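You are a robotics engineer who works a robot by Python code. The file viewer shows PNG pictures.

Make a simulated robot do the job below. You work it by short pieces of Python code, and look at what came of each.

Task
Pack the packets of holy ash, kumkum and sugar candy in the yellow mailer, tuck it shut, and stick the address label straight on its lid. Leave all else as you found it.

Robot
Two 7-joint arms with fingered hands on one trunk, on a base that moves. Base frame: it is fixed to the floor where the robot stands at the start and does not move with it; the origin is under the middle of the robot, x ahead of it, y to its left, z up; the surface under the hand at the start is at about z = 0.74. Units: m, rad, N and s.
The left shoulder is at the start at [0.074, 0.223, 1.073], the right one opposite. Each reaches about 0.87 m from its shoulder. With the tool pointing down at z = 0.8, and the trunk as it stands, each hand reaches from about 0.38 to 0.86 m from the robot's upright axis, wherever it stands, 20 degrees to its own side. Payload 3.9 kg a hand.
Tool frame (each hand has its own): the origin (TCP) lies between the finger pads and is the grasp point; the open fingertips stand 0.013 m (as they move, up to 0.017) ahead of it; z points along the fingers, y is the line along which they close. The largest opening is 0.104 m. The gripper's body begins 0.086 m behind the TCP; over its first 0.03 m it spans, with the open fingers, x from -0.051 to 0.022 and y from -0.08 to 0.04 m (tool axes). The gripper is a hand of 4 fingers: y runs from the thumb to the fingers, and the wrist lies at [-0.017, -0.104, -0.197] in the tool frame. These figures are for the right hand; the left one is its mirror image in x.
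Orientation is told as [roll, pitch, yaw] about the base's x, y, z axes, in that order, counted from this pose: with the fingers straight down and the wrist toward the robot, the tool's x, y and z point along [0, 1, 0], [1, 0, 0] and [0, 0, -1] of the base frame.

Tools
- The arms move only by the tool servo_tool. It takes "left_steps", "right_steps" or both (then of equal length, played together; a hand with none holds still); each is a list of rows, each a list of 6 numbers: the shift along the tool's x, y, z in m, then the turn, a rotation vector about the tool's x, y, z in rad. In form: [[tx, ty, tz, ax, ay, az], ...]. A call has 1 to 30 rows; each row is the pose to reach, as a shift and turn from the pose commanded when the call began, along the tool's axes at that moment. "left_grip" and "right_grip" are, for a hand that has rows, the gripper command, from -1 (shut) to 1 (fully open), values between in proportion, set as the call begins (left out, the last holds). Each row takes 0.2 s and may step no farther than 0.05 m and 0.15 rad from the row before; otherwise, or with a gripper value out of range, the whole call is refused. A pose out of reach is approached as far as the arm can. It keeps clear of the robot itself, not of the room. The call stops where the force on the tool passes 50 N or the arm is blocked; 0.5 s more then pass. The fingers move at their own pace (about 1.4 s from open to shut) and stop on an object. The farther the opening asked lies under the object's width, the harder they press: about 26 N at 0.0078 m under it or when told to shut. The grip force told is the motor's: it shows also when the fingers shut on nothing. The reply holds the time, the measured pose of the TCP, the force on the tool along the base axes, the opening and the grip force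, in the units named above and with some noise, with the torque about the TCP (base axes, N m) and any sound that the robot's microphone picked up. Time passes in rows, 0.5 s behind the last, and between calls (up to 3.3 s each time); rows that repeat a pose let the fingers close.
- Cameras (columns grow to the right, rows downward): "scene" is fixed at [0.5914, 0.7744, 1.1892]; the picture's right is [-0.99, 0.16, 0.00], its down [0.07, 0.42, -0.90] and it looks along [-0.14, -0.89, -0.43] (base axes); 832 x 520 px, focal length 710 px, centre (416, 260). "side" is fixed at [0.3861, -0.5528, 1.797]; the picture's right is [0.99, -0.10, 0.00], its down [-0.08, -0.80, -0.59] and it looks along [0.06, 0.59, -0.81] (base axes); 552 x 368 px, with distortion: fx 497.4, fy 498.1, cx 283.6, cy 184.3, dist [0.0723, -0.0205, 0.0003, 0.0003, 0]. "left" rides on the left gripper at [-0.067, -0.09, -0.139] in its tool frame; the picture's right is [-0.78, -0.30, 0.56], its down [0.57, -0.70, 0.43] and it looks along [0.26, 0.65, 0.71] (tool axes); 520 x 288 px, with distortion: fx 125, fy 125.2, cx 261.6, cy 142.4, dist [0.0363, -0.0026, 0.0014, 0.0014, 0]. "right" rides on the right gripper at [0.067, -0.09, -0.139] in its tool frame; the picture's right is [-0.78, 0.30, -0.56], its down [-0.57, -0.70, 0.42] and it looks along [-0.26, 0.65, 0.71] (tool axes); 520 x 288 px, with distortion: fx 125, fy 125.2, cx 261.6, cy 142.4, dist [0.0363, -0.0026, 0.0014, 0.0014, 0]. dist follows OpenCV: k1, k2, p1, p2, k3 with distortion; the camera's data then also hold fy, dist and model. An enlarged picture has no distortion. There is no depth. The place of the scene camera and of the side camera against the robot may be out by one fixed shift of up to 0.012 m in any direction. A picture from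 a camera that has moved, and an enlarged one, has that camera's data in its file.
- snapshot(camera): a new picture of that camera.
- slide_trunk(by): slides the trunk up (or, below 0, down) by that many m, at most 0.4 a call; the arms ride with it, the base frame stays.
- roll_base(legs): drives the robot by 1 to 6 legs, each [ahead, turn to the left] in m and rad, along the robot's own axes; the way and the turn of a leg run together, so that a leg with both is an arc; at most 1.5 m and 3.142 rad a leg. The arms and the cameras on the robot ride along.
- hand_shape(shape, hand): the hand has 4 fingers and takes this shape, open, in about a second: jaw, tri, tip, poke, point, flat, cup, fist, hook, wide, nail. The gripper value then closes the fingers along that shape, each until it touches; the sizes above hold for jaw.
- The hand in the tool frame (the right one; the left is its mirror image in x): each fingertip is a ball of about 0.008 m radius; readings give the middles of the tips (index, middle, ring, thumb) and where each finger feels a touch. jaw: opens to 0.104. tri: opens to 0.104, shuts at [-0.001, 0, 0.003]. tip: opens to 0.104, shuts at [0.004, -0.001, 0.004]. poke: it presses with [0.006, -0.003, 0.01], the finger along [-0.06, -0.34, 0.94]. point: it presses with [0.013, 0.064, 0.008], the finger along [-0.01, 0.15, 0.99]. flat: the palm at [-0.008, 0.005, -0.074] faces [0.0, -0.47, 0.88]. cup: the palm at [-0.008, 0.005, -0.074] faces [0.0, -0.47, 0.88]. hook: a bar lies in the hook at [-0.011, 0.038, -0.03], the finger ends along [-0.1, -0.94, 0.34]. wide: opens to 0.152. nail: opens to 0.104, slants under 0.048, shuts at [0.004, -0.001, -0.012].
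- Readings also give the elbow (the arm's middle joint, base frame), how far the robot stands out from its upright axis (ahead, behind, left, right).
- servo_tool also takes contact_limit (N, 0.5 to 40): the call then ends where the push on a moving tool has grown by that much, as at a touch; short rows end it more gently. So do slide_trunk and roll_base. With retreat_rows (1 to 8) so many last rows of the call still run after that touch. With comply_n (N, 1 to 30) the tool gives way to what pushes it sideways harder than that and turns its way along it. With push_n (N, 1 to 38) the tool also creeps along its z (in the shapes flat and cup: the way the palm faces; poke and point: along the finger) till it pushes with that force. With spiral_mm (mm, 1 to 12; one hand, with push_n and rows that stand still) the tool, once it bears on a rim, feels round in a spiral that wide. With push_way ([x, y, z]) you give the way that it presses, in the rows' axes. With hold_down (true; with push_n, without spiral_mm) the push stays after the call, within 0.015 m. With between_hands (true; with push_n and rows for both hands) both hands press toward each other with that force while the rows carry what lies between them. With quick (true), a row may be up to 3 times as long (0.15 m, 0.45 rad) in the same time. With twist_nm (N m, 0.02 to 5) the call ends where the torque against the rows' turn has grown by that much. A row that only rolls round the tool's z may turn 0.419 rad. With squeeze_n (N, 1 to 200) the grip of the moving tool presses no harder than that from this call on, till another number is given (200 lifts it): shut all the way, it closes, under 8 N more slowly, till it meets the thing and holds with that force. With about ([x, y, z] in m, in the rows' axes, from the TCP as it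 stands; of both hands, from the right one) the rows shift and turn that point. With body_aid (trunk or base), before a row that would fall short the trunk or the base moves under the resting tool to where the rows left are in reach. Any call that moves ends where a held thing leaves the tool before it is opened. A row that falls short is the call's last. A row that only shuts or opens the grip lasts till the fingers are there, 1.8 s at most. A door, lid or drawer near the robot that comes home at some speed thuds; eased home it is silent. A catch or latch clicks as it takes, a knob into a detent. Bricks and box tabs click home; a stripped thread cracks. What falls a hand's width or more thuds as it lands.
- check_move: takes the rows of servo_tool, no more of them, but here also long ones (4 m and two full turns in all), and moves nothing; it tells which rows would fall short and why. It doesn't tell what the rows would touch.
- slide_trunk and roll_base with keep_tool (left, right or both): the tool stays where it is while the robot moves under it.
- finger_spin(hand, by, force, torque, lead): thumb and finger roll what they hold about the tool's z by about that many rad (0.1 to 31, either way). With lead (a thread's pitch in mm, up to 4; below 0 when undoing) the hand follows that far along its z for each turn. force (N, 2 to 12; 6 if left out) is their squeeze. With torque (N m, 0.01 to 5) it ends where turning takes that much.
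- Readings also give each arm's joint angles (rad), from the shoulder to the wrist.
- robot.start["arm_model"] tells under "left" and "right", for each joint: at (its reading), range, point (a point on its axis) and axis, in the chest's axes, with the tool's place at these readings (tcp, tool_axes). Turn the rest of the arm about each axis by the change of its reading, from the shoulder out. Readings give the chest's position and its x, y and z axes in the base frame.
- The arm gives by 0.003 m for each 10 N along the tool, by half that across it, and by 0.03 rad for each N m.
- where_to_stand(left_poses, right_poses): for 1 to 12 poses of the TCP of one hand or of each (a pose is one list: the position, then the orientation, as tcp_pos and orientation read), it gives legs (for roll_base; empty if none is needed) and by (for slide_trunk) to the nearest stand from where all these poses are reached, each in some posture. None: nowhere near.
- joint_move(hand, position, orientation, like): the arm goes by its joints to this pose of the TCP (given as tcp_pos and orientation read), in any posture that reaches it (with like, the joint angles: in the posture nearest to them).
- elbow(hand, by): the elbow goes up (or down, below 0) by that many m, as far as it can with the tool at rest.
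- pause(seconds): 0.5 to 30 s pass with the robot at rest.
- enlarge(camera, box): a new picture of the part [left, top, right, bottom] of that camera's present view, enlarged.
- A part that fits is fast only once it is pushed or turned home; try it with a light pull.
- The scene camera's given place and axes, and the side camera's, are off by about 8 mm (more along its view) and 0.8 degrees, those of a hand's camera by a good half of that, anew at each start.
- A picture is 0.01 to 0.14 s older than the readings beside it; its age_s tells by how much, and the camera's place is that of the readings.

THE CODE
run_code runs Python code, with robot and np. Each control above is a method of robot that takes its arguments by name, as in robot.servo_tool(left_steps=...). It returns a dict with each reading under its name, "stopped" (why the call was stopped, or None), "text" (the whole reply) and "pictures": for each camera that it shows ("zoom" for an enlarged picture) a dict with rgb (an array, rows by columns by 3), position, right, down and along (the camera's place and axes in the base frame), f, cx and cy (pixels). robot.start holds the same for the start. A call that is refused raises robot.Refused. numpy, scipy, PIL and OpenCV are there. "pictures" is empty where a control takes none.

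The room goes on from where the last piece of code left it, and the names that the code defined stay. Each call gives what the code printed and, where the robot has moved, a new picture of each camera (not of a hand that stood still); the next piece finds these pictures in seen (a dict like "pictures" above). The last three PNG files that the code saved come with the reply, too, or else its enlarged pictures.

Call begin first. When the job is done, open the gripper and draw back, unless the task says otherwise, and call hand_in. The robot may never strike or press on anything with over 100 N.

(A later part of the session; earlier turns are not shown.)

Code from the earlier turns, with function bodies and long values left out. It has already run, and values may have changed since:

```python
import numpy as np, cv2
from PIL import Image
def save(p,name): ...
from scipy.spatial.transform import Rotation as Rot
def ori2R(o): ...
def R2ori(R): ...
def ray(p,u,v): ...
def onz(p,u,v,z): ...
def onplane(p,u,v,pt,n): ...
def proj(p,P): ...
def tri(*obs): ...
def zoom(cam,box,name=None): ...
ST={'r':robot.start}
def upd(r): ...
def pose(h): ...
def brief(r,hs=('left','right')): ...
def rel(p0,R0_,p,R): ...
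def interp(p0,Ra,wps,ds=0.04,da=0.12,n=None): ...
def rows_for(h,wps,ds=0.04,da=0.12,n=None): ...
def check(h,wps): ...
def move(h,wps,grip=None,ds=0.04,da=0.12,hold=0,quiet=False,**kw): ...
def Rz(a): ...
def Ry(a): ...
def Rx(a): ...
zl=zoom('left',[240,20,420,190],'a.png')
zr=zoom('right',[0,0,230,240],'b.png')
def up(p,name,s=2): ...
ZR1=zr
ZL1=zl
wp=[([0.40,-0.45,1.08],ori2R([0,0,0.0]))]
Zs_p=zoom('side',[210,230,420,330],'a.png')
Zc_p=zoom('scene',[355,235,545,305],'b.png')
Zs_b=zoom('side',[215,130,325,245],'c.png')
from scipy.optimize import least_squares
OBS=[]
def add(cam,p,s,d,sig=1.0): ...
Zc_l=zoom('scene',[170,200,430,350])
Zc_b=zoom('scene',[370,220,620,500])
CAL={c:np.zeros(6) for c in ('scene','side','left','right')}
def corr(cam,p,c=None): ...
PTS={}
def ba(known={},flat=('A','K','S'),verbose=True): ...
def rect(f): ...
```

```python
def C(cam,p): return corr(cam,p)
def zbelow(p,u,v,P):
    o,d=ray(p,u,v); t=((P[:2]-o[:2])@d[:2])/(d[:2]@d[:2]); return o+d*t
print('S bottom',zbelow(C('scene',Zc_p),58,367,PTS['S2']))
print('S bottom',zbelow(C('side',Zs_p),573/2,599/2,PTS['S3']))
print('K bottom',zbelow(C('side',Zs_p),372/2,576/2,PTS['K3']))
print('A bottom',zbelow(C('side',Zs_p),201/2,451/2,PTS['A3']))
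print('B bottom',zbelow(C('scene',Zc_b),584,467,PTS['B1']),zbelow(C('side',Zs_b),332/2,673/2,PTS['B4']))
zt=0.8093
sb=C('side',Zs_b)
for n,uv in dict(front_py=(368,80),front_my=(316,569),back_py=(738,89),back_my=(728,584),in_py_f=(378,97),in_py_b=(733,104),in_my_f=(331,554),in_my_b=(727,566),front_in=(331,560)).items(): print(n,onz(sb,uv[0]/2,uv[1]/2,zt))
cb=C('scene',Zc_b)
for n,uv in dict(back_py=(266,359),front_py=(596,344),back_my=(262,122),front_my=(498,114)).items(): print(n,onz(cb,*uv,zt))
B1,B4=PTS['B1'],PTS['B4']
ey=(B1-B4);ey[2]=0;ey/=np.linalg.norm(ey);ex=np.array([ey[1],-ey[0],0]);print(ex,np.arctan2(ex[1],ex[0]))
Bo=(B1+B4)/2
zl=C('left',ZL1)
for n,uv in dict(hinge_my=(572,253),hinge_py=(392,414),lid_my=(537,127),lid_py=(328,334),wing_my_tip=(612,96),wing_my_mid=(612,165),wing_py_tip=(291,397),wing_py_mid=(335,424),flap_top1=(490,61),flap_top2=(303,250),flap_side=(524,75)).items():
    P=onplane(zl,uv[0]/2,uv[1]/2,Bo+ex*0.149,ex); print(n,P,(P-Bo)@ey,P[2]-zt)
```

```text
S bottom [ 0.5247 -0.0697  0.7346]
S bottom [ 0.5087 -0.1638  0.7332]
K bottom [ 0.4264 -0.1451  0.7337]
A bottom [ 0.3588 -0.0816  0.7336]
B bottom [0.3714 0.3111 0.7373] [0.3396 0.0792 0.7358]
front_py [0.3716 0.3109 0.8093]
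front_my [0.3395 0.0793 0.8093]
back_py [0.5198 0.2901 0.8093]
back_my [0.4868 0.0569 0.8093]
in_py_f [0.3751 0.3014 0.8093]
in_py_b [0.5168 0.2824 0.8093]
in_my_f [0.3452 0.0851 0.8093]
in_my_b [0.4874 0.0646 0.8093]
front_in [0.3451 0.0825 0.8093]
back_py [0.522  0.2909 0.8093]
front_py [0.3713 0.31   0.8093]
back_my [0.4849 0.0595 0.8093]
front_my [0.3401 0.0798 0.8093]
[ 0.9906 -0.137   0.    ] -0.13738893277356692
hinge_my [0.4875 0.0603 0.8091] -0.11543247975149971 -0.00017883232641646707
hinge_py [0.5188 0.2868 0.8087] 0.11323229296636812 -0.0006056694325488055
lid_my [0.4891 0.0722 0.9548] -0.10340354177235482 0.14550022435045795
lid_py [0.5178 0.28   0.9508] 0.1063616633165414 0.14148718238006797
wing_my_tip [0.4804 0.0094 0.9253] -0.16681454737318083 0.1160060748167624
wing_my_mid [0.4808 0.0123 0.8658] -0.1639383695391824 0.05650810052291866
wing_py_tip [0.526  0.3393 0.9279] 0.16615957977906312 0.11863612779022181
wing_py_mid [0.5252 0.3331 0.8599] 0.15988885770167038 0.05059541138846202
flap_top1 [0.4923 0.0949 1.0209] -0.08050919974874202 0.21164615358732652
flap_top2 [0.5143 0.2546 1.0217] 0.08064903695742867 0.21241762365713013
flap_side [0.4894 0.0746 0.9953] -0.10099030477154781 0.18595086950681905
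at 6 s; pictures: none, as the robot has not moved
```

```python
yb=float(np.arctan2(ex[1],ex[0])); ZT=0.7335
def Bp(a,b,z): return np.array([*(Bo+ex*a+ey*b)[:2],z])
cA,cK,cS=[np.mean([PTS[f+str(i)] for i in (1,2,3,4)],0) for f in 'AKS']
picks=[[*cA[:2],0.748,0,0,0.028],[*cK[:2],0.748,0,0,-0.055],[*cS[:2],0.748,0,0,-0.16]]
picks=[[float(x) for x in p] for p in picks]
for nm,pl in [('picks',[]),('yaw0',[[*Bp(0.075,0,0.75),0,0,yb],[*Bp(0.075,0,0.86),0,0,yb]]),('yaw90',[[*Bp(0.075,0,0.75),0,0,yb+1.57],[*Bp(0.075,0,0.86),0,0,yb+1.57]])]:
    r=robot.where_to_stand(right_poses=picks+[[float(x) for x in p] for p in pl]); print(nm,r['text'])
check('right',[([0.45,-0.2,0.95],ori2R([0,0,0])),([*cA[:2],0.85],ori2R([0,0,0.028])),([*cA[:2],0.748],None),([*cA[:2],0.86],None),(Bp(0.06,-0.1,0.86),ori2R([0,0,0.7])),(Bp(0.075,0,0.86),ori2R([0,0,yb+1.57])),(Bp(0.075,0,0.75),None)])
```

```text
picks legs: []
by: 0.0
yaw0 legs: []
by: 0.0
yaw90 legs: []
by: 0.0
right hand would fall short: row 2, 3, 4, 5, 6, 7 (row 2: joint 1, 2 at its end (1 is at the shoulder); short by 0.041 m and 0.0 rad; another posture of the arm reaches the last pose; with body_aid the robot looks for a place from which the rows are in reach)
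right fingertips at the last pose, as now bent (base frame): [[0.427, 0.247, 0.746], [0.45, 0.245, 0.745], [0.474, 0.241, 0.749], [0.422, 0.127, 0.748]]
at 6 s; pictures: scene, side
```

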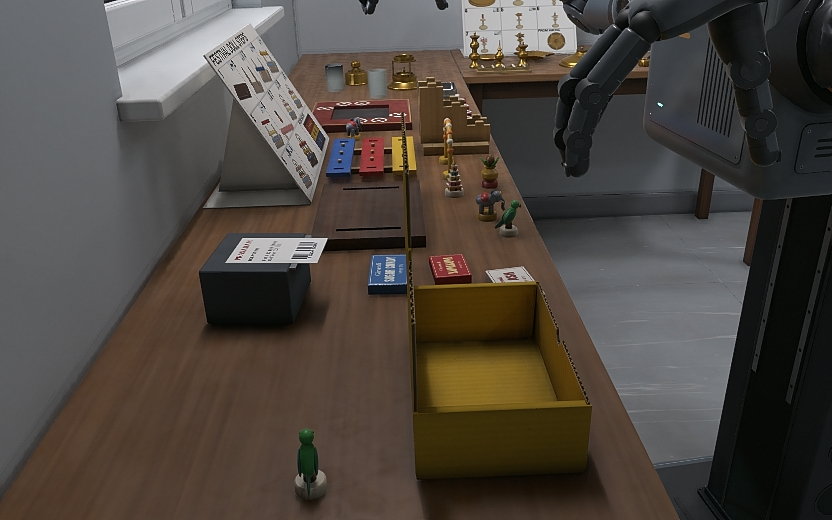

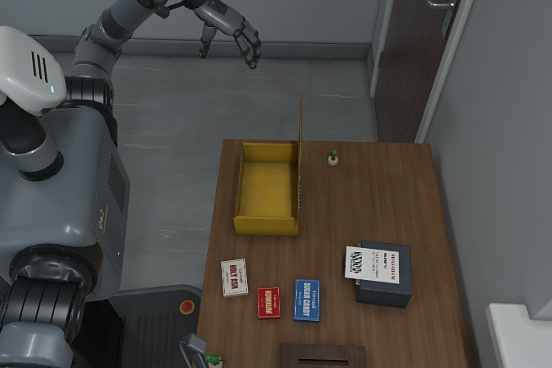

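```python
AM=robot.start['arm_model']
def fk(h,q,pts=False):
    m=AM[h]; R=np.eye(3); t=np.zeros(3); P=[];A=[]
    for i in range(7):
        a=np.array(m['axis'][i]);a=a/np.linalg.norm(a);p=np.array(m['point'][i])
        P.append(R@p+t);A.append(R@a)
        Ri=cv2.Rodrigues(a*(q[i]-m['at'][i]))[0]
        t=R@(p-Ri@p)+t; R=R@Ri
    tcp=R@np.array(m['tcp'])+t; Rt=R@np.array(m['tool_axes']).T
    return (tcp,Rt,np.array(P),np.array(A)) if pts else (tcp,Rt)
def chest():
    r=ST['r']; return np.array(r['chest position']),np.array(r['chest axes']).T
cp,cR=chest()
for h in('left','right'):
    t,Rt=fk(h,ST['r'][h+'_joint angles']); print(cp+cR@t,R2ori(cR@Rt),pose(h)[0])
def ik(h,p,R,q0,ch=None,it=80,center=0.03):
    cp,cR=ch or chest(); p=cR.T@(np.array(p)-cp); R=cR.T@R
    rg=np.array(AM[h]['range']); q=np.array(q0,float); mid=rg.mean(1); hw=(rg[:,1]-rg[:,0])/2
    for k in range(it):
        t,Rt,P,A=fk(h,q,True)
        e=np.r_[p-t,0.3*cv2.Rodrigues(R@Rt.T)[0].ravel()]
        J=np.r_[np.cross(A,t-P).T,0.3*A.T]
        Ji=J.T@np.linalg.inv(J@J.T+1e-4*np.eye(6))
        dq=Ji@e
        if k<it-10: dq+=(np.eye(7)-Ji@J)@(-center*10*((q-mid)/hw)**5)
        q=np.clip(q+dq*min(1,0.4/ (np.abs(dq).max()+1e-9)),rg[:,0],rg[:,1])
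    t,Rt,P,A=fk(h,q,True)
    err=np.linalg.norm(np.r_[p-t,0.3*cv2.Rodrigues(R@Rt.T)[0].ravel()])
    return q,err,float(np.minimum(q-rg[:,0],rg[:,1]-q).min()),cp+cR@P[3]
def postures(h,p,R,ch=None,n=25):
    rg=np.array(AM[h]['range']); rs=np.random.RandomState(0); out=[]
    for i in range(n):
        q,e,m,el=ik(h,p,R,rs.uniform(rg[:,0],rg[:,1]),ch)
        if e<1e-3 and not any(np.abs(q-o[0]).max()<0.6 for o in out): out.append((q,m,el))
    return sorted(out,key=lambda o:-o[1])
def chest_at(x,y,th,z=1.072): return (np.array([x,y,z]),Rz(th))
for ch in [chest_at(0,0,0),chest_at(-0.12,0,0)]:
  print('stand',ch[0])
  for nm,p,o in [('A',[*cA[:2],0.748],[0,0,0.03]),('S',[*cS[:2],0.748],[0,0,-0.16]),('box90',Bp(0.075,0,0.75),[0,0,yb+1.57]),('box0',Bp(0.075,0,0.75),[0,0,yb])]:
    for q,m,el in postures('right',p,ori2R(o),ch): print(' ',nm,q.round(2),round(m,2),el.round(2))
```

```text
[0.3564 0.3609 1.0495] [-0.0002  0.0003 -0.2939] [0.3579 0.3601 1.049 ]
[ 0.4051 -0.4197  1.07  ] [ 0.0032  0.0013 -0.0007] [ 0.4073 -0.4214  1.0692]
stand [0.    0.    1.072]
  A [-0.43  0.11 -0.99  2.38 -0.68 -1.5   0.6 ] 0.14 [-0.04 -0.22  0.8 ]
  A [ 1.9   0.62 -1.98  2.38 -2.32  1.26 -0.79] 0.13 [ 0.36 -0.25  1.19]
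  A [ 2.82 -0.18 -2.53  2.51  0.15 -0.59 -2.41] 0.0 [ 0.18 -0.    1.28]
  S [ 1.44  1.09 -1.65  2.07 -2.35  1.18 -1.43] 0.44 [ 0.31 -0.4   1.11]
  S [ 0.07  0.2  -0.59  2.12 -0.25 -1.6   0.75] 0.39 [ 0.11 -0.26  0.79]
  box90 [ 0.93  0.34 -1.19  1.81  0.93 -1.05  0.09] 0.71 [ 0.33 -0.25  0.92]
  box90 [ 1.9   0.36 -2.14  1.79  0.79 -0.09  1.14] 0.43 [ 0.37 -0.18  1.17]
  box90 [ 2.29  0.01 -2.3   1.48 -2.26 -0.27 -1.6 ] 0.26 [ 0.3  -0.07  1.23]
  box0 [ 1.89  0.05 -1.79  1.42 -1.89  1.24 -1.11] 0.45 [ 0.35 -0.1   1.15]
  box0 [ 1.47  0.14 -1.67  1.75  0.8  -1.58  2.18] 0.43 [ 0.37 -0.15  1.04]
  box0 [ 0.75 -0.07 -1.26  1.6   0.04 -1.83  1.59] 0.17 [ 0.27 -0.15  0.86]
  box0 [ 0.28 -0.36 -0.76  1.69  2.54  1.71 -2.33] 0.05 [ 0.16 -0.1   0.82]
stand [-0.12   0.     1.072]
  A [ 1.58  0.89 -1.74  2.11 -2.34  1.17 -1.36] 0.41 [ 0.23 -0.35  1.13]
  A [ 0.05  0.16 -0.77  2.15 -0.29 -1.59  0.71] 0.36 [-0.01 -0.25  0.78]
  S [ 1.49  0.93 -1.68  1.61 -2.17  0.97 -1.69] 0.69 [ 0.22 -0.36  1.11]
  S [ 0.5   0.46 -0.68  1.77  0.14 -1.47  1.  ] 0.54 [ 0.12 -0.32  0.85]
  box90 [ 1.59  0.29 -1.92  1.02 -0.56  0.54  2.18] 0.64 [ 0.26 -0.19  1.08]
  box90 [ 1.11  0.23 -1.11  1.33  1.25 -0.97 -0.27] 0.64 [ 0.23 -0.21  0.96]
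  box90 [ 2.08 -0.08 -2.46  1.   -2.55 -0.55 -1.32] 0.11 [ 0.21 -0.06  1.17]
  box0 [ 1.34  0.1  -1.52  1.36  0.69 -1.44  1.82] 0.5 [ 0.24 -0.15  1.  ]
  box0 [ 1.74  0.05 -1.76  1.04 -1.92  1.14 -1.48] 0.46 [ 0.24 -0.11  1.11]
  box0 [ 0.65 -0.37 -0.44  1.29  2.68  1.53 -2.34] 0.03 [ 0.12 -0.09  0.87]
at 6 s; pictures: none, as the robot has not moved
```

```python
sd=C('side',seen['side'])
print(onz(sd,200,300,0.2),onz(sd,0,60,0),onz(sd,30,85,0),onz(sd,50,100,0))
wp=[([0.30,0.55,1.08],ori2R([0,0,0.5])),([0.10,0.68,1.08],ori2R([0,0,1.5]))]
check('left',wp)
```

```text
[0.1807 0.1565 0.2   ] [-0.8867  1.734   0.    ] [-0.6982  1.523   0.    ] [-0.5817  1.4027  0.    ]
every row is in reach
left fingertips at the last pose, as now bent (base frame): [[0.119, 0.739, 1.077], [0.096, 0.742, 1.076], [0.072, 0.744, 1.08], [0.098, 0.621, 1.079]]
at 6 s; pictures: scene, side
```

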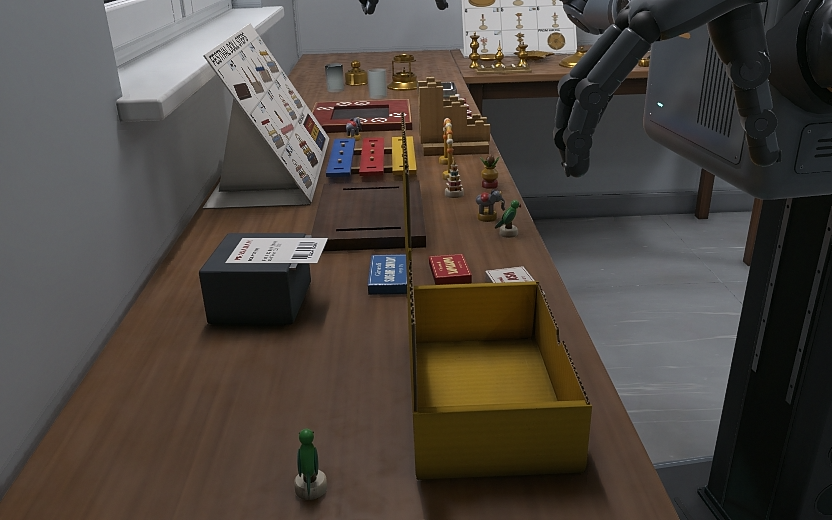

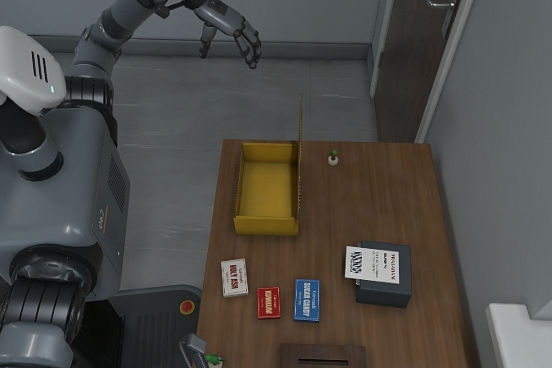

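```python
wp=[([0.30,0.55,1.08],ori2R([0,0,0.5])),([0.10,0.68,1.08],ori2R([0,0,1.5])),([-0.05,0.66,1.08],ori2R([0,0,2.5]))]
check('left',wp)
r=move('left',wp)
up(r['pictures']['left'],'a.png'); print(r['left_joint angles'])
```

```text
left hand would fall short: row 3 (row 3: joint 1, 6 at its end (1 is at the shoulder); short by 0.092 m and 0.611 rad; another posture of the arm reaches the last pose; with body_aid the robot looks for a place from which the rows are in reach)
left fingertips at the last pose, as now bent (base frame): [[-0.088, 0.707, 1.077], [-0.102, 0.689, 1.076], [-0.117, 0.67, 1.08], [0.0, 0.626, 1.079]]
t=10.5 stopped=None
 left: p=[0.045, 0.6759, 1.0799] o=[-0.001, 0.0, 1.882] F=[-0.1, -0.3, 0.3] T=[-0.01, 0.02, 0.02] w=0.1037 ff=0.1
  > left hand out of reach, approached as far as the arm can: row 20 (row 20: joint 1, 6 at its end (1 is at the shoulder); short by 0.009 m and 0.052 rad)
Traceback (most recent call last):
  File "code13", line 5, in <module>
    up(r['pictures']['left'],'a.png'); print(r['left_joint angles'])
       ~~~~~~~~~~~~~^^^^^^^^
KeyError: 'left'
at 10 s; pictures: scene, left, side
```

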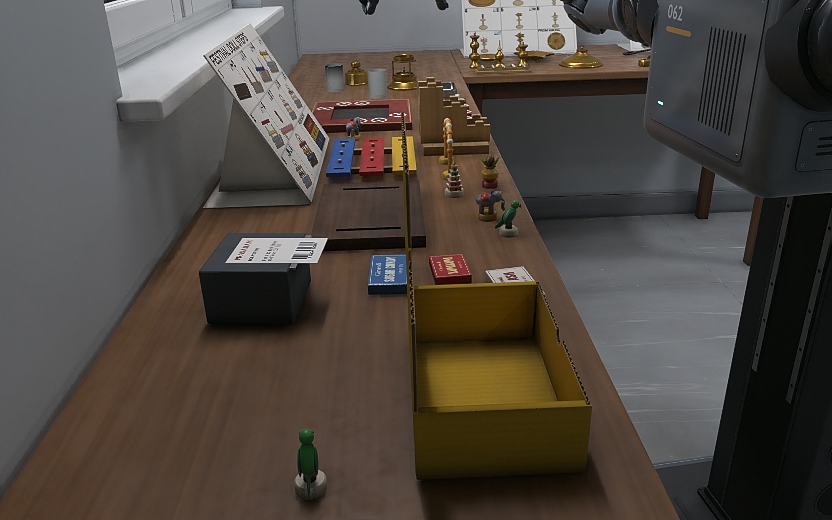

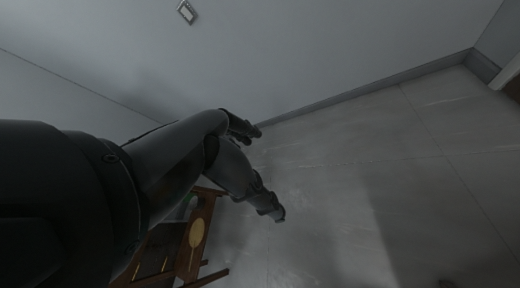

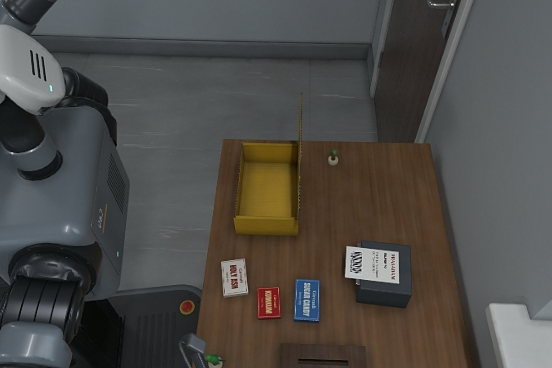

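```python
pl=C('left',seen['left'])
print(onz(pl,228,271,0),onz(pl,207,261,0),onz(pl,222,192,0.74),onz(pl,190,282,0.74),onz(pl,205,235,0.74))
sc=C('scene',seen['scene']); print(onz(sc,703,217,0),onz(sc,750,263,0))
z=zoom('left',[100,170,260,288],'a.png'); up(z,'a.png')
print(ST['r']['left_joint angles'])
```

```text
[-1.0776  0.2527  0.    ] [-1.4035  0.301   0.    ] [-0.4296  0.7542  0.74  ] [-0.5556  0.4205  0.74  ] [-0.5107  0.5742  0.74  ]
[-1.1035 -1.8509  0.    ] [-1.032  -1.3929  0.    ]
[-1.145, 0.846, 1.669, 2.157, 1.018, -2.016, 1.182]
at 10 s; pictures: a.png
```

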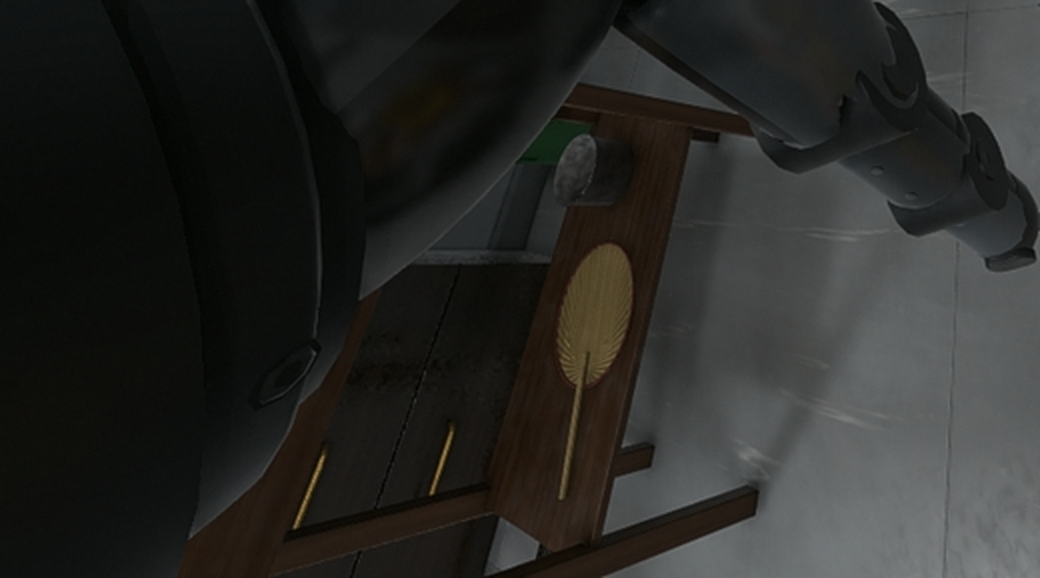

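```python
r=move('left',[([0.10,0.66,1.08],ori2R([0,0,1.5])),([0.28,0.50,1.08],ori2R([0,0,0.5])),([0.34,0.38,1.07],ori2R([0,0,0.0]))])
r=upd(robot.slide_trunk(by=0.12)); brief(r)
r=upd(robot.roll_base(legs=[[-0.12,0],[0,-1.5708],[-0.26,0],[0,1.5708+yb]])); brief(r)
print(r['robot x, y, heading'],r['chest position'],r['left_joint angles'],r['right_joint angles'])
```

```text
t=14.6 stopped=None
 left: p=[0.3401, 0.3794, 1.0698] o=[0.006, -0.002, -0.001] F=[0.0, -0.2, 0.5] T=[-0.02, 0.0, 0.03] w=0.1037 ff=0.1
t=16.6 stopped=None
 left: p=[0.3395, 0.3788, 1.1892] o=[0.005, -0.004, -0.001] F=[-0.2, -0.4, -0.2] T=[-0.04, 0.01, -0.01] w=0.1037 ff=0.0
 right: p=[0.4069, -0.4208, 1.1889] o=[0.0, 0.002, 0.0] F=[-0.1, -0.2, 0.2] T=[-0.02, 0.04, 0.04] w=0.1036 ff=0.0
t=26.8 stopped=None
 left: p=[0.2546, 0.598, 1.1897] o=[0.002, -0.004, -0.112] F=[0.2, 0.3, -0.2] T=[0.01, 0.02, 0.0] w=0.1037 ff=0.1
 right: p=[0.2314, -0.2019, 1.189] o=[0.0, 0.001, -0.113] F=[0.7, -0.2, 0.0] T=[0.03, 0.0, 0.0] w=0.1036 ff=0.0
[-0.1221, 0.2615, -0.113] [-0.1245, 0.26, 1.1907] [-0.782, 1.297, 1.491, 2.505, 1.768, -1.548, 0.55] [-0.34, 1.419, 1.002, 1.895, -1.573, 1.611, -3.012]
at 27 s; pictures: scene, right, left, side
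```

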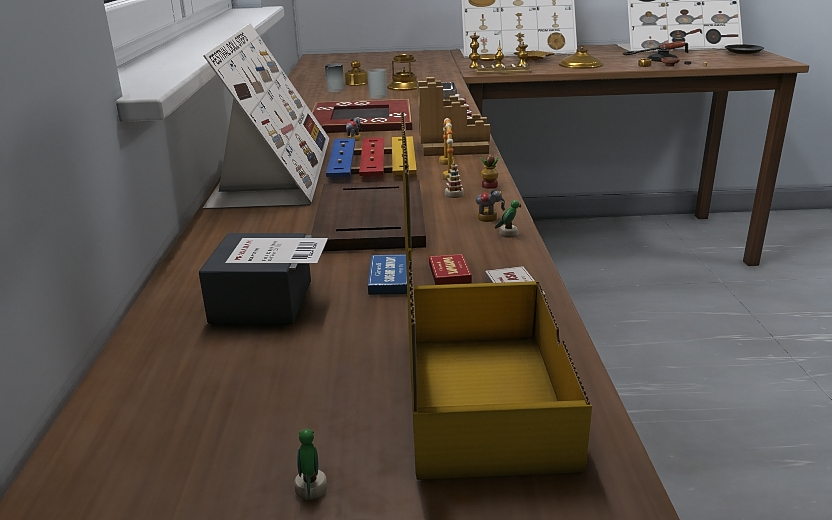

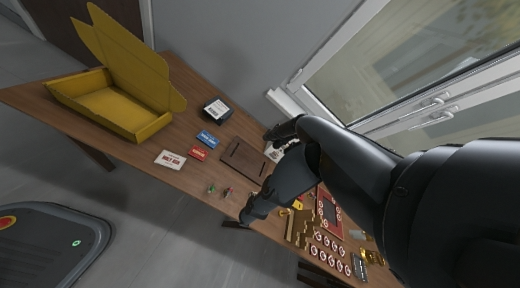

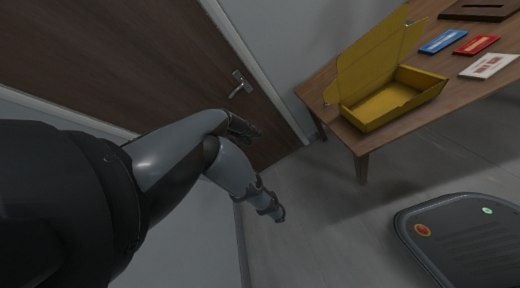

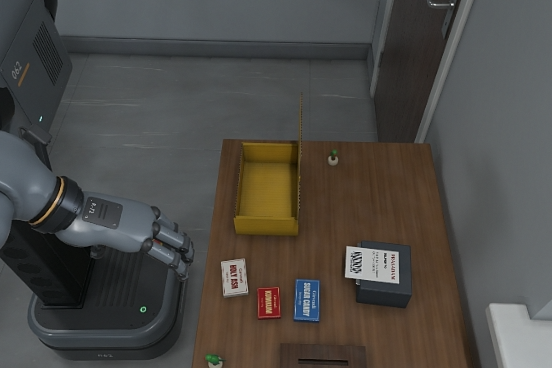

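```python
def overlay(cam,p,pts,name,s=2,lines=[]):
    im=np.array(Image.fromarray(p['rgb']).resize((p['rgb'].shape[1]*s,p['rgb'].shape[0]*s),Image.LANCZOS))
    q=C(cam,p)
    for P in pts:
        u,v=proj(q,P)[0]*s-0.5
        if abs(u)<5000 and abs(v)<5000: cv2.circle(im,(int(round(u)),int(round(v))),3,(0,255,0),1)
    for L in lines:
        uv=(proj(q,np.array(L))*s-0.5).round().astype(np.int32); cv2.polylines(im,[uv],False,(255,0,255),1)
    Image.fromarray(im).save(name)
ZR2=zoom('right',[30,0,250,180]); overlay('right',ZR2,PTS.values(),'a.png')
ZL2=zoom('left',[310,0,520,140]); overlay('left',ZL2,PTS.values(),'b.png')
r=upd(robot.slide_trunk(by=-0.12)); brief(r)
for nm,p,o in [('A',[*cA[:2],0.748],[0,0,0.03]),('S',[*cS[:2],0.748],[0,0,-0.16]),('box90',Bp(0.075,0,0.75),[0,0,yb+1.57]),('box0',Bp(0.075,0,0.75),[0,0,yb])]:
    for q,m,el in postures('right',p,ori2R(o)): print(' ',nm,q.round(2),round(m,2),el.round(2))
```

```text
t=28.9 stopped=None
 left: p=[0.2537, 0.5988, 1.0701] o=[0.002, -0.004, -0.112] F=[-0.3, 0.4, -0.2] T=[-0.01, 0.0, 0.0] w=0.1037 ff=0.0
 right: p=[0.2309, -0.2023, 1.0696] o=[0.0, 0.001, -0.113] F=[0.8, 0.4, -0.3] T=[0.0, 0.0, -0.04] w=0.1036 ff=0.0
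  A [ 0.8   1.59 -1.11  2.09 -2.19  0.72 -2.25] 0.42 [-0.01 -0.26  1.09]
  A [-0.09  0.6  -0.23  2.27  0.35 -1.35  0.39] 0.24 [-0.1  -0.13  0.83]
  A [ 0.38  1.51 -0.92  2.33  0.49 -0.84  1.18] 0.19 [-0.04 -0.26  1.05]
  A [-0.06  0.14  0.27  2.14 -2.76  1.49  2.85] 0.1 [-0.08 -0.02  0.78]
  A [-1.05  2.5   0.62  1.97 -2.19  0.37 -1.74] 0.07 [ 0.05 -0.18  1.21]
  S [ 0.71  1.16 -0.97  1.72  0.75 -0.91  0.95] 0.79 [ 0.05 -0.22  1.  ]
  S [ 0.39  0.51 -0.21  1.63  0.36 -1.28  0.39] 0.72 [ 0.05 -0.11  0.85]
  S [ 1.26  1.26 -1.56  1.41 -1.85  0.62 -2.45] 0.55 [ 0.09 -0.22  1.09]
  S [ 1.64 -0.4   2.26  1.71  2.47  0.95  1.75] 0.0 [0.19 0.17 1.04]
  S [ 0.41  0.3   0.29  1.51 -2.86  1.34  3.  ] 0.0 [ 0.06 -0.07  0.83]
  box90 [ 1.29  0.81 -1.59  1.31 -0.88  0.79  1.95] 0.98 [ 0.18 -0.13  1.05]
  box90 [ 0.84  0.65 -0.85  1.65  1.43 -1.18 -0.65] 0.83 [ 0.14 -0.12  0.94]
  box90 [ 2.04  0.38 -2.52  1.33 -2.58 -0.66 -1.79] 0.05 [0.21 0.03 1.21]
  box0 [ 1.62  0.73 -1.75  1.67 -2.17  1.02 -1.55] 0.7 [ 0.2  -0.08  1.13]
  box0 [ 0.67  0.49 -0.99  1.86  0.23 -1.51  1.22] 0.5 [ 0.11 -0.09  0.88]
at 29 s; pictures: scene, right, left, side, a.png, b.png
```

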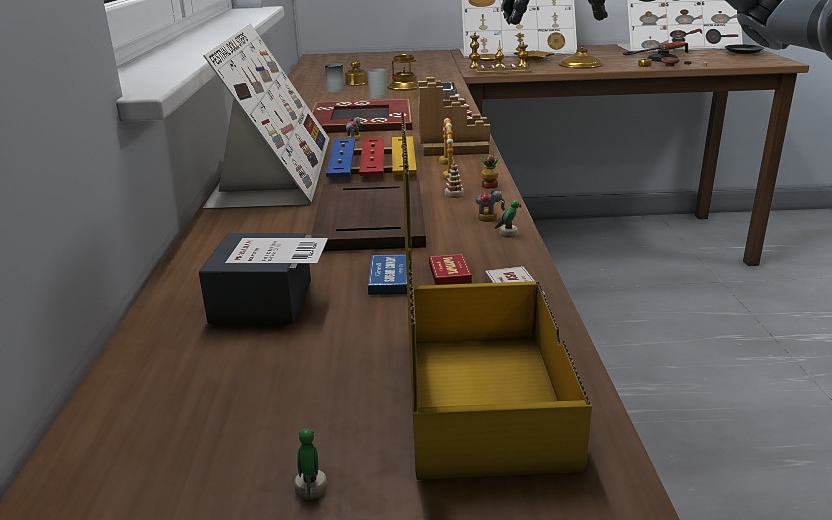

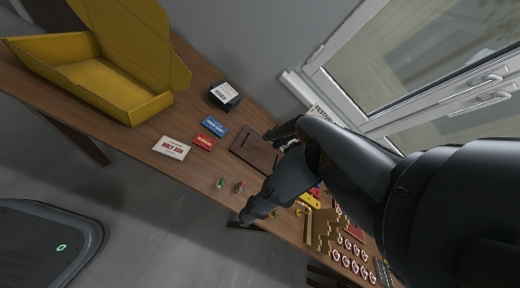

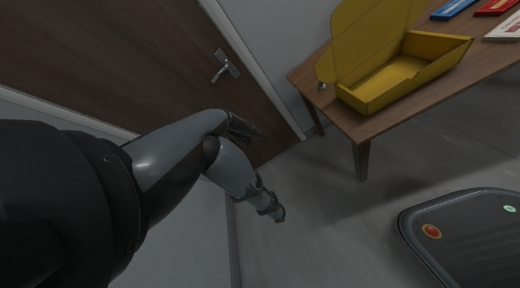

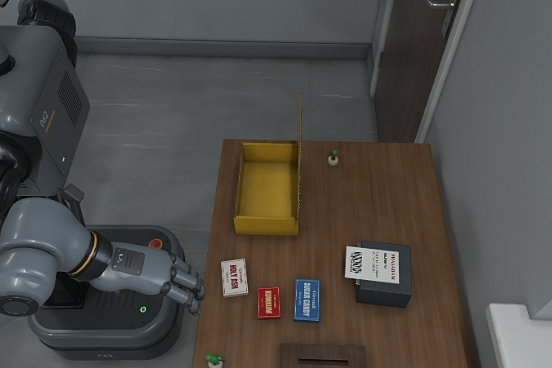

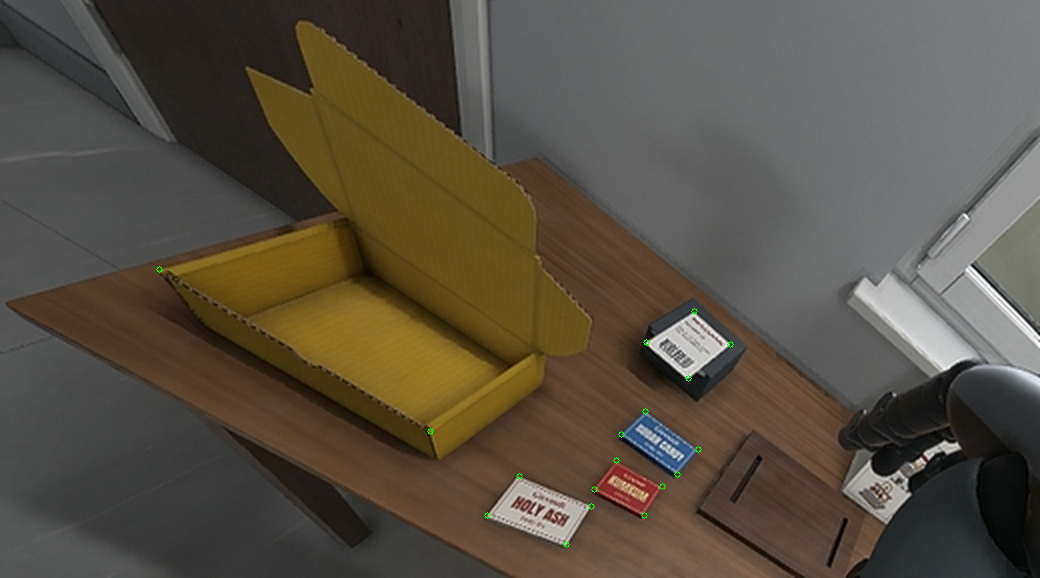

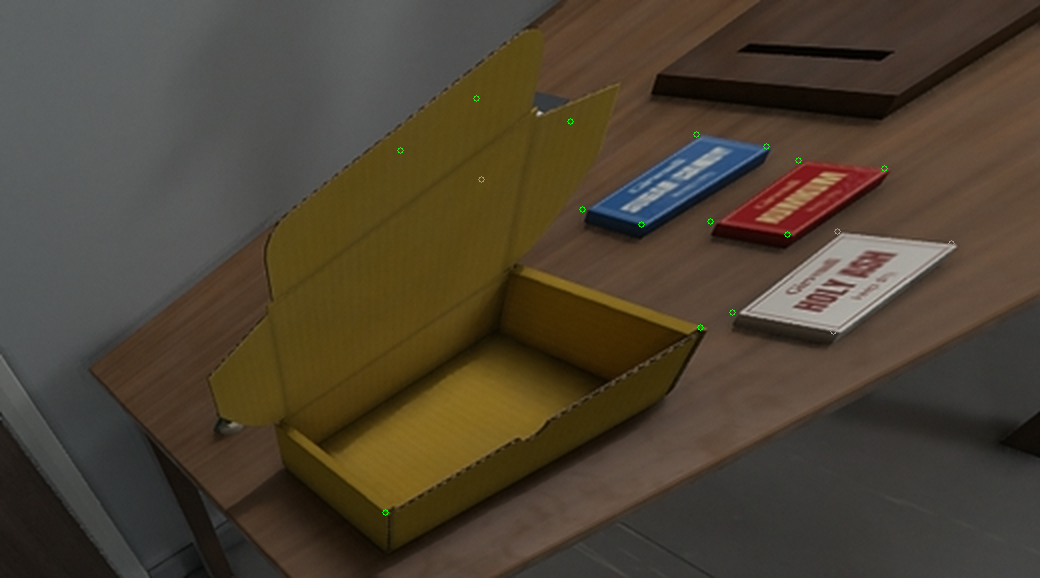

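```python
def jmove(h,p,o,like=None):
    kw={} if like is None else dict(like=[float(x) for x in like])
    r=upd(robot.joint_move(hand=h,position=[float(x) for x in p],orientation=[float(x) for x in o],**kw)); brief(r,(h,)); print(r[h+'_joint angles']); return r
q,e,m,el=ik('right',[0.32,-0.15,0.98],ori2R([0,0,0]),[0.5,1.2,-0.9,2.2,0.6,-0.9,1.1]); print(q,e,m,el)
jmove('right',[0.32,-0.15,0.98],[0,0,0],q)
def g(w): return float(np.clip(2*w/0.104-1,-1,1))
RA=ori2R([0,0,0.028])
pA=np.r_[cA[:2],0]+RA@np.array([0.009,0,0])
r=move('right',[([*pA[:2],0.80],RA)],grip=g(0.070),hold=2)
print(r['right_fingertips'],r['right_joint angles'])
zoom('scene',[400,120,640,320],'a.png')
```

```text
[ 1.0069  2.1556 -0.9273  2.3519  1.6754 -0.8035  0.5607] 3.925231146709438e-16 0.16141918903700425 [-0.1315 -0.2213  1.2085]
t=35.1 stopped=None
 right: p=[0.3197, -0.1516, 0.9811] o=[-0.002, -0.001, -0.002] F=[-0.5, 0.5, -0.8] T=[0.01, -0.02, 0.0] w=0.1037 ff=0.0
[0.949, 2.169, -0.876, 2.349, 1.689, -0.785, 0.557]
t=36.9 stopped=None
 right: p=[0.3288, -0.0292, 0.7985] o=[0.004, 0.004, 0.027] F=[0.7, 0.5, 0.4] T=[-0.02, 0.02, 0.05] w=0.0698 ff=0.0
[[0.0102, 0.0422, 0.0041], [-0.0109, 0.0427, 0.0036], [-0.033, 0.0432, 0.0001], [-0.0002, -0.0441, 0.003]] [0.696, 1.674, -1.119, 2.44, 0.648, -0.84, 1.248]
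at 37 s; pictures: scene, right, side, a.png
```

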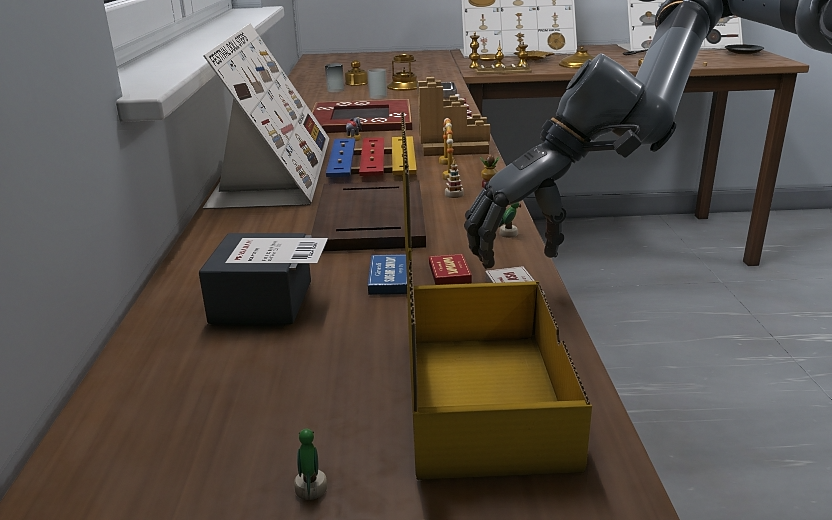

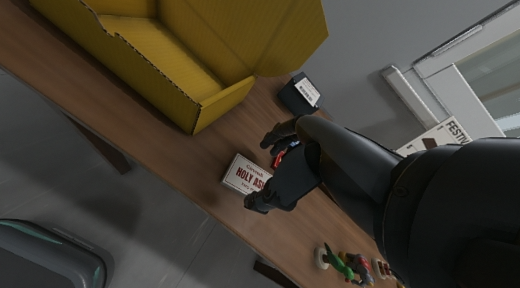

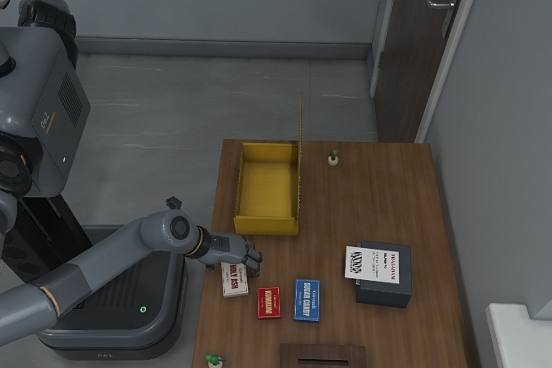

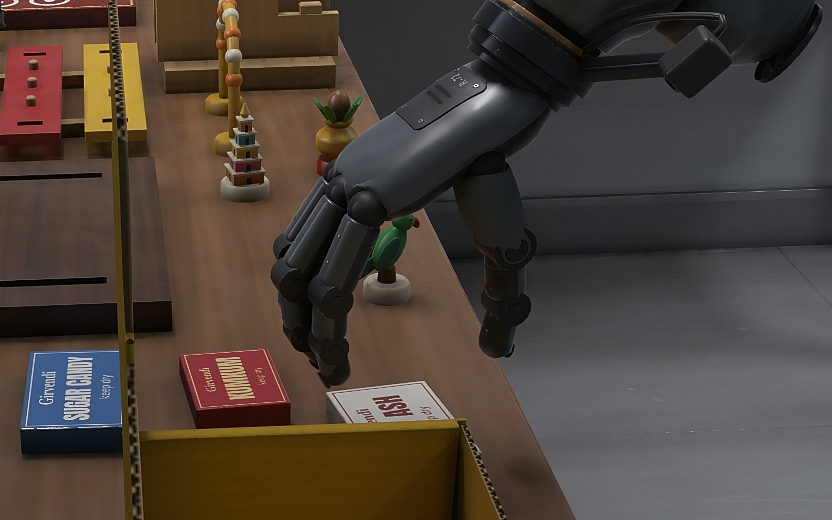

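```python
r=move('right',[([*pA[:2],0.765],RA)])
r=move('right',[([*pA[:2],0.740],RA)],ds=0.002,contact_limit=3)
print(r['text'])
Zt=zoom('right',[200,110,320,230],'a.png')
```

```text
t=37.6 stopped=None
 right: p=[0.3317, -0.0307, 0.7649] o=[0.004, -0.002, 0.032] F=[-0.7, 0.4, 0.2] T=[-0.03, -0.01, 0.0] w=0.0698 ff=0.1
t=40.0 stopped=stopped in row 10 (right hand): the force on the tool changed by as much as was asked; the commanded pose now lies on the row's line, as far along as the tool got
 right: p=[0.3323, -0.0294, 0.753] o=[0.002, -0.004, 0.032] F=[-0.1, -0.2, 1.1] T=[-0.02, -0.04, 0.0] w=0.069 ff=0.0
  > right_touch: [-, [-0.0118, 0.0434, 0.0131], -, -]
t: 40.0
left_tcp_pos: [0.2544, 0.6, 1.0689]
left_orientation: [0.001, -0.004, -0.112]
left_contact_force: [-0.1, 1.2, -0.5]
left_torque: [0.0, -0.04, 0.0]
left_grip_width: 0.1037
left_finger_force: 0.0
left_shape: jaw
left_fingertips: [[-0.012, 0.0594, 0.0029], [0.0111, 0.0595, 0.0039], [0.0358, 0.0601, 0.0], [0.0007, -0.0603, 0.0006]]
left_joint angles: [-0.784, 1.307, 1.506, 2.496, 1.78, -1.555, 0.55]
left_elbow: [-0.1049, 0.7566, 1.0611]
right_tcp_pos: [0.3323, -0.0294, 0.753]
right_orientation: [0.002, -0.004, 0.032]
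right_contact_force: [-0.1, -0.2, 1.1]
right_torque: [-0.02, -0.04, 0.0]
right_grip_width: 0.069
right_finger_force: 0.0
right_shape: jaw
right_fingertips: [[0.0102, 0.0422, 0.0041], [-0.0109, 0.0427, 0.0036], [-0.033, 0.0432, 0.0001], [-0.0002, -0.0441, 0.003]]
right_touch: [-, [-0.0118, 0.0434, 0.0131], -, -]
right_joint angles: [0.606, 1.571, -1.159, 2.351, 0.476, -0.812, 1.29]
right_elbow: [-0.0275, -0.2573, 1.0685]
right joints allow a turn about the tool's z of: [1.92, -0.524]
trunk travel left (down, up): [-0.52, 0.42]
robot x, y, heading: [-0.1221, 0.2615, -0.115]
stands out: [0.562, 0.235, 0.57, 0.576]
chest position: [-0.1249, 0.2592, 1.0674]
chest axes: [[0.9937, -0.1125, 0.0001], [0.1125, 0.9937, -0.0001], [-0.0001, 0.0001, 1.0]]
stopped in row 10 (right hand): the force on the tool changed by as much as was asked; the commanded pose now lies on the row's line, as far along as the tool got
at 40 s; pictures: scene, right, side, a.png
```

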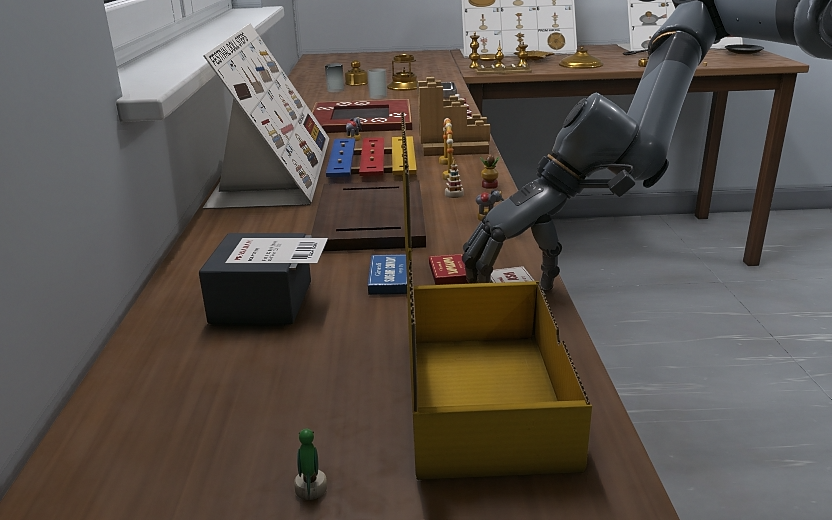

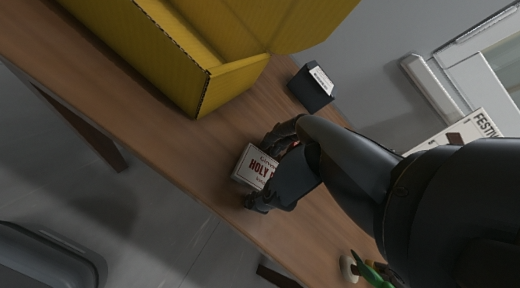

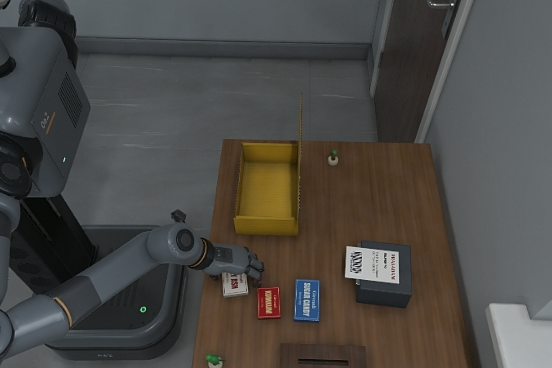

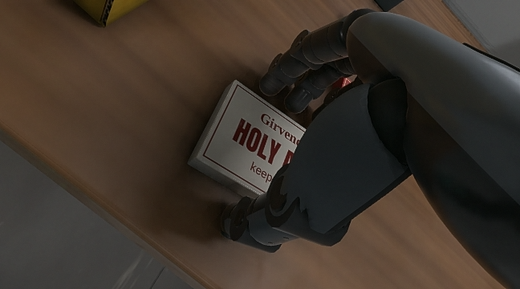

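```python
add('right',Zt,1,dict(A2=(236,80),A1=(192,158)),1.0)
add('right',ZR2,2,dict(A2=(519,477),A3=(591,507),A4=(567,545),A1=(488,516),K2=(616,461),K3=(662,487),K4=(645,516),K1=(594,490),S2=(645,412),S3=(698,450),S4=(677,475),S1=(621,435),L2=(694,312),L3=(730,344),L4=(688,378),L1=(646,342),B1=(160,270),B4=(431,431)),1.5)
add('left',ZL2,2,dict(A2=(737,314),A3=(842,233),A4=(957,244),A1=(837,334),K2=(714,224),K3=(803,162),K4=(889,170),K1=(791,236),S2=(586,211),S3=(701,136),S4=(771,147),S1=(645,226),B1=(389,514),B4=(705,329)),1.5)
KN={'A2':(np.array([0.357,0.004,0.7531]),[0.05,0.05,0.0003]),'S2':(np.array([0.524,-0.07,0.7546]),[0.05,0.05,0.0003])}
ba(KN)
for f in 'AKSL': rect(f)
r=move('right',[([0.3315,-0.0298,0.7542],RA)],hold=1)
r=move('right',[([0.3315,-0.0298,0.7542],RA)],grip=-1,squeeze_n=8,hold=7)
print(r.get('right_touch'),r['right_fingertips'])
r=move('right',[([0.3315,-0.0298,0.79],RA)],ds=0.008)
print(r.get('right_touch'))
zoom('right',[200,110,320,230],'a.png')
```

```text
{'scene': array([-0.0025, -0.0006,  0.003 , -0.0014, -0.0036,  0.0234]), 'side': array([ 0.0056,  0.0015, -0.0021,  0.0027,  0.0013, -0.    ]), 'left': array([ 0.001 , -0.0005, -0.0018,  0.0005, -0.0042, -0.0103]), 'right': array([ 0.0033, -0.004 , -0.0029,  0.0024, -0.002 ,  0.0004])}
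A1 [0.3039 0.0025 0.7526]
A2 [0.3592 0.0032 0.7531]
A3 [ 0.3617 -0.0818  0.7529]
A4 [ 0.3073 -0.0833  0.753 ]
B1 [0.3721 0.3093 0.8152]
B4 [0.3414 0.0784 0.8146]
K1 [ 0.3834 -0.0734  0.7527]
K2 [ 0.4332 -0.0758  0.7528]
K3 [ 0.429  -0.145   0.7528]
K4 [ 0.3798 -0.1426  0.7528]
L1 [ 0.5901 -0.0228  0.8157]
L2 [ 0.7018 -0.0483  0.8157]
L3 [ 0.6845 -0.1227  0.8155]
L4 [ 0.573  -0.0973  0.8157]
S1 [ 0.4718 -0.0615  0.7547]
S2 [ 0.526  -0.0694  0.7546]
S3 [ 0.5105 -0.1633  0.7546]
S4 [ 0.4563 -0.1548  0.7546]
rms 0.37763996834787905 []
A c [ 0.333  -0.0399  0.7529] wx 0.0549 wy 0.0855 yaw 0.02 0.034
K c [ 0.4063 -0.1092  0.7528] wx 0.0496 wy 0.0693 yaw -0.048 -0.056
S c [ 0.4911 -0.1123  0.7546] wx 0.0548 wy 0.0949 yaw -0.15 -0.164
L c [ 0.6374 -0.0728  0.8157] wx 0.1144 wy 0.0764 yaw -0.224 -0.227
t=40.5 stopped=None
 right: p=[0.3303, -0.0297, 0.7533] o=[-0.009, -0.002, 0.02] F=[-1.2, 0.5, 1.0] T=[0.01, -0.01, 0.0] w=0.0696 ff=0.0
  > right_touch: [-, [-0.0073, 0.0439, 0.0132], -, -]
t=42.3 stopped=None
 right: p=[0.3315, -0.0296, 0.7553] o=[0.002, 0.005, 0.032] F=[-0.2, 0.3, 0.1] T=[-0.03, -0.03, -0.02] w=0.0498 ff=7.6
  > right_touch: [[0.0096, 0.0269, 0.0044], [-0.0115, 0.0272, 0.0039], [-0.0317, 0.026, 0.0006], [-0.0002, -0.0276, 0.003]]
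[[0.0096, 0.0269, 0.0044], [-0.0115, 0.0272, 0.0039], [-0.0317, 0.026, 0.0006], [-0.0002, -0.0276, 0.003]] [[0.0096, 0.0316, 0.0041], [-0.0104, 0.0336, 0.0042], [-0.032, 0.0329, 0.001], [0.0003, -0.034, 0.0032]]
t=43.7 stopped=None
 right: p=[0.3312, -0.0296, 0.7882] o=[0.002, 0.003, 0.032] F=[-0.3, 0.1, -0.6] T=[0.03, 0.02, -0.01] w=0.0498 ff=8.3
  > right_touch: [[0.0105, 0.0269, 0.004], [-0.0114, 0.0265, 0.0041], [-0.0318, 0.0262, 0.0021], [-0.0005, -0.0278, 0.0032]]
[[0.0105, 0.0269, 0.004], [-0.0114, 0.0265, 0.0041], [-0.0318, 0.0262, 0.0021], [-0.0005, -0.0278, 0.0032]]
at 44 s; pictures: scene, right, side, a.png
```

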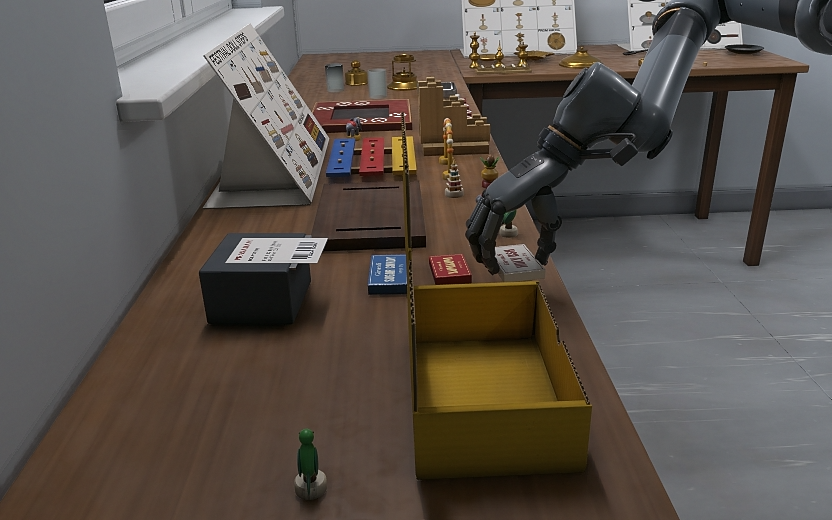

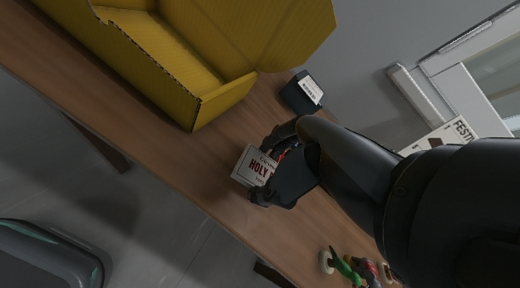

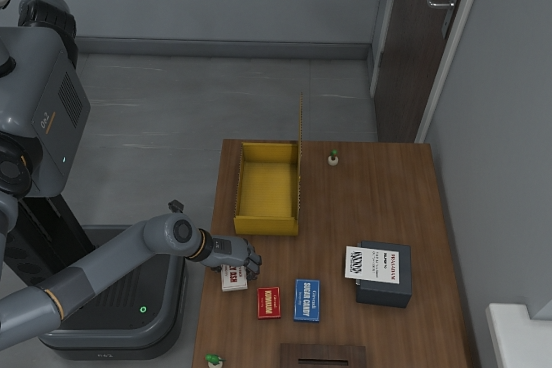

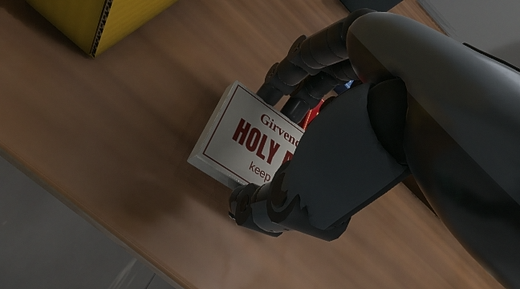

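```python
ZT=0.740; zt=0.815
B1,B4=PTS['B1'],PTS['B4']
ey=(B1-B4);ey[2]=0;ey/=np.linalg.norm(ey);ex=np.array([ey[1],-ey[0],0]);Bo=(B1+B4)/2; yb=float(np.arctan2(ex[1],ex[0])); print(Bo,yb)
cA,cK,cS=[np.mean([PTS[f+str(i)] for i in (1,2,3,4)],0) for f in 'AKS']
R90=ori2R([0,0,yb+np.pi/2])
wp=[([0.335,-0.03,0.86],RA),([0.375,-0.02,0.86],ori2R([0,0,1.0])),(Bp(0.055,-0.12,0.86),R90),(Bp(0.068,0,0.86),R90)]
c=check('right',wp+[(Bp(0.068,0,0.757),R90)])
if 'every row' in c['text']:
    r=move('right',wp,ds=0.025); print(r.get('right_touch'),r['right_joint angles'],r['right_elbow'])
    zoom('scene',[350,100,650,420],'a.png')
```

```text
[0.3567 0.1939 0.8149] -0.13237202414621527
every row is in reach
right fingertips at the last pose, as now bent (base frame): [[0.42, 0.217, 0.754], [0.441, 0.215, 0.754], [0.462, 0.212, 0.757], [0.421, 0.15, 0.755]]
t=48.4 stopped=None
 right: p=[0.4256, 0.1847, 0.8607] o=[-0.006, 0.005, 1.431] F=[0.0, 0.6, 0.0] T=[-0.02, -0.03, -0.02] w=0.0497 ff=8.0
  > right_touch: [[0.0098, 0.0275, 0.0028], [-0.011, 0.0251, 0.0038], [-0.0317, 0.0259, 0.0018], [0.0006, -0.0279, 0.0038]]
[[0.0098, 0.0275, 0.0028], [-0.011, 0.0251, 0.0038], [-0.0317, 0.0259, 0.0018], [0.0006, -0.0279, 0.0038]] [1.23, 0.915, -1.07, 1.78, 1.792, -1.075, -0.524] [0.1593, -0.1515, 1.0533]
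at 48 s; pictures: scene, right, side, a.png
```

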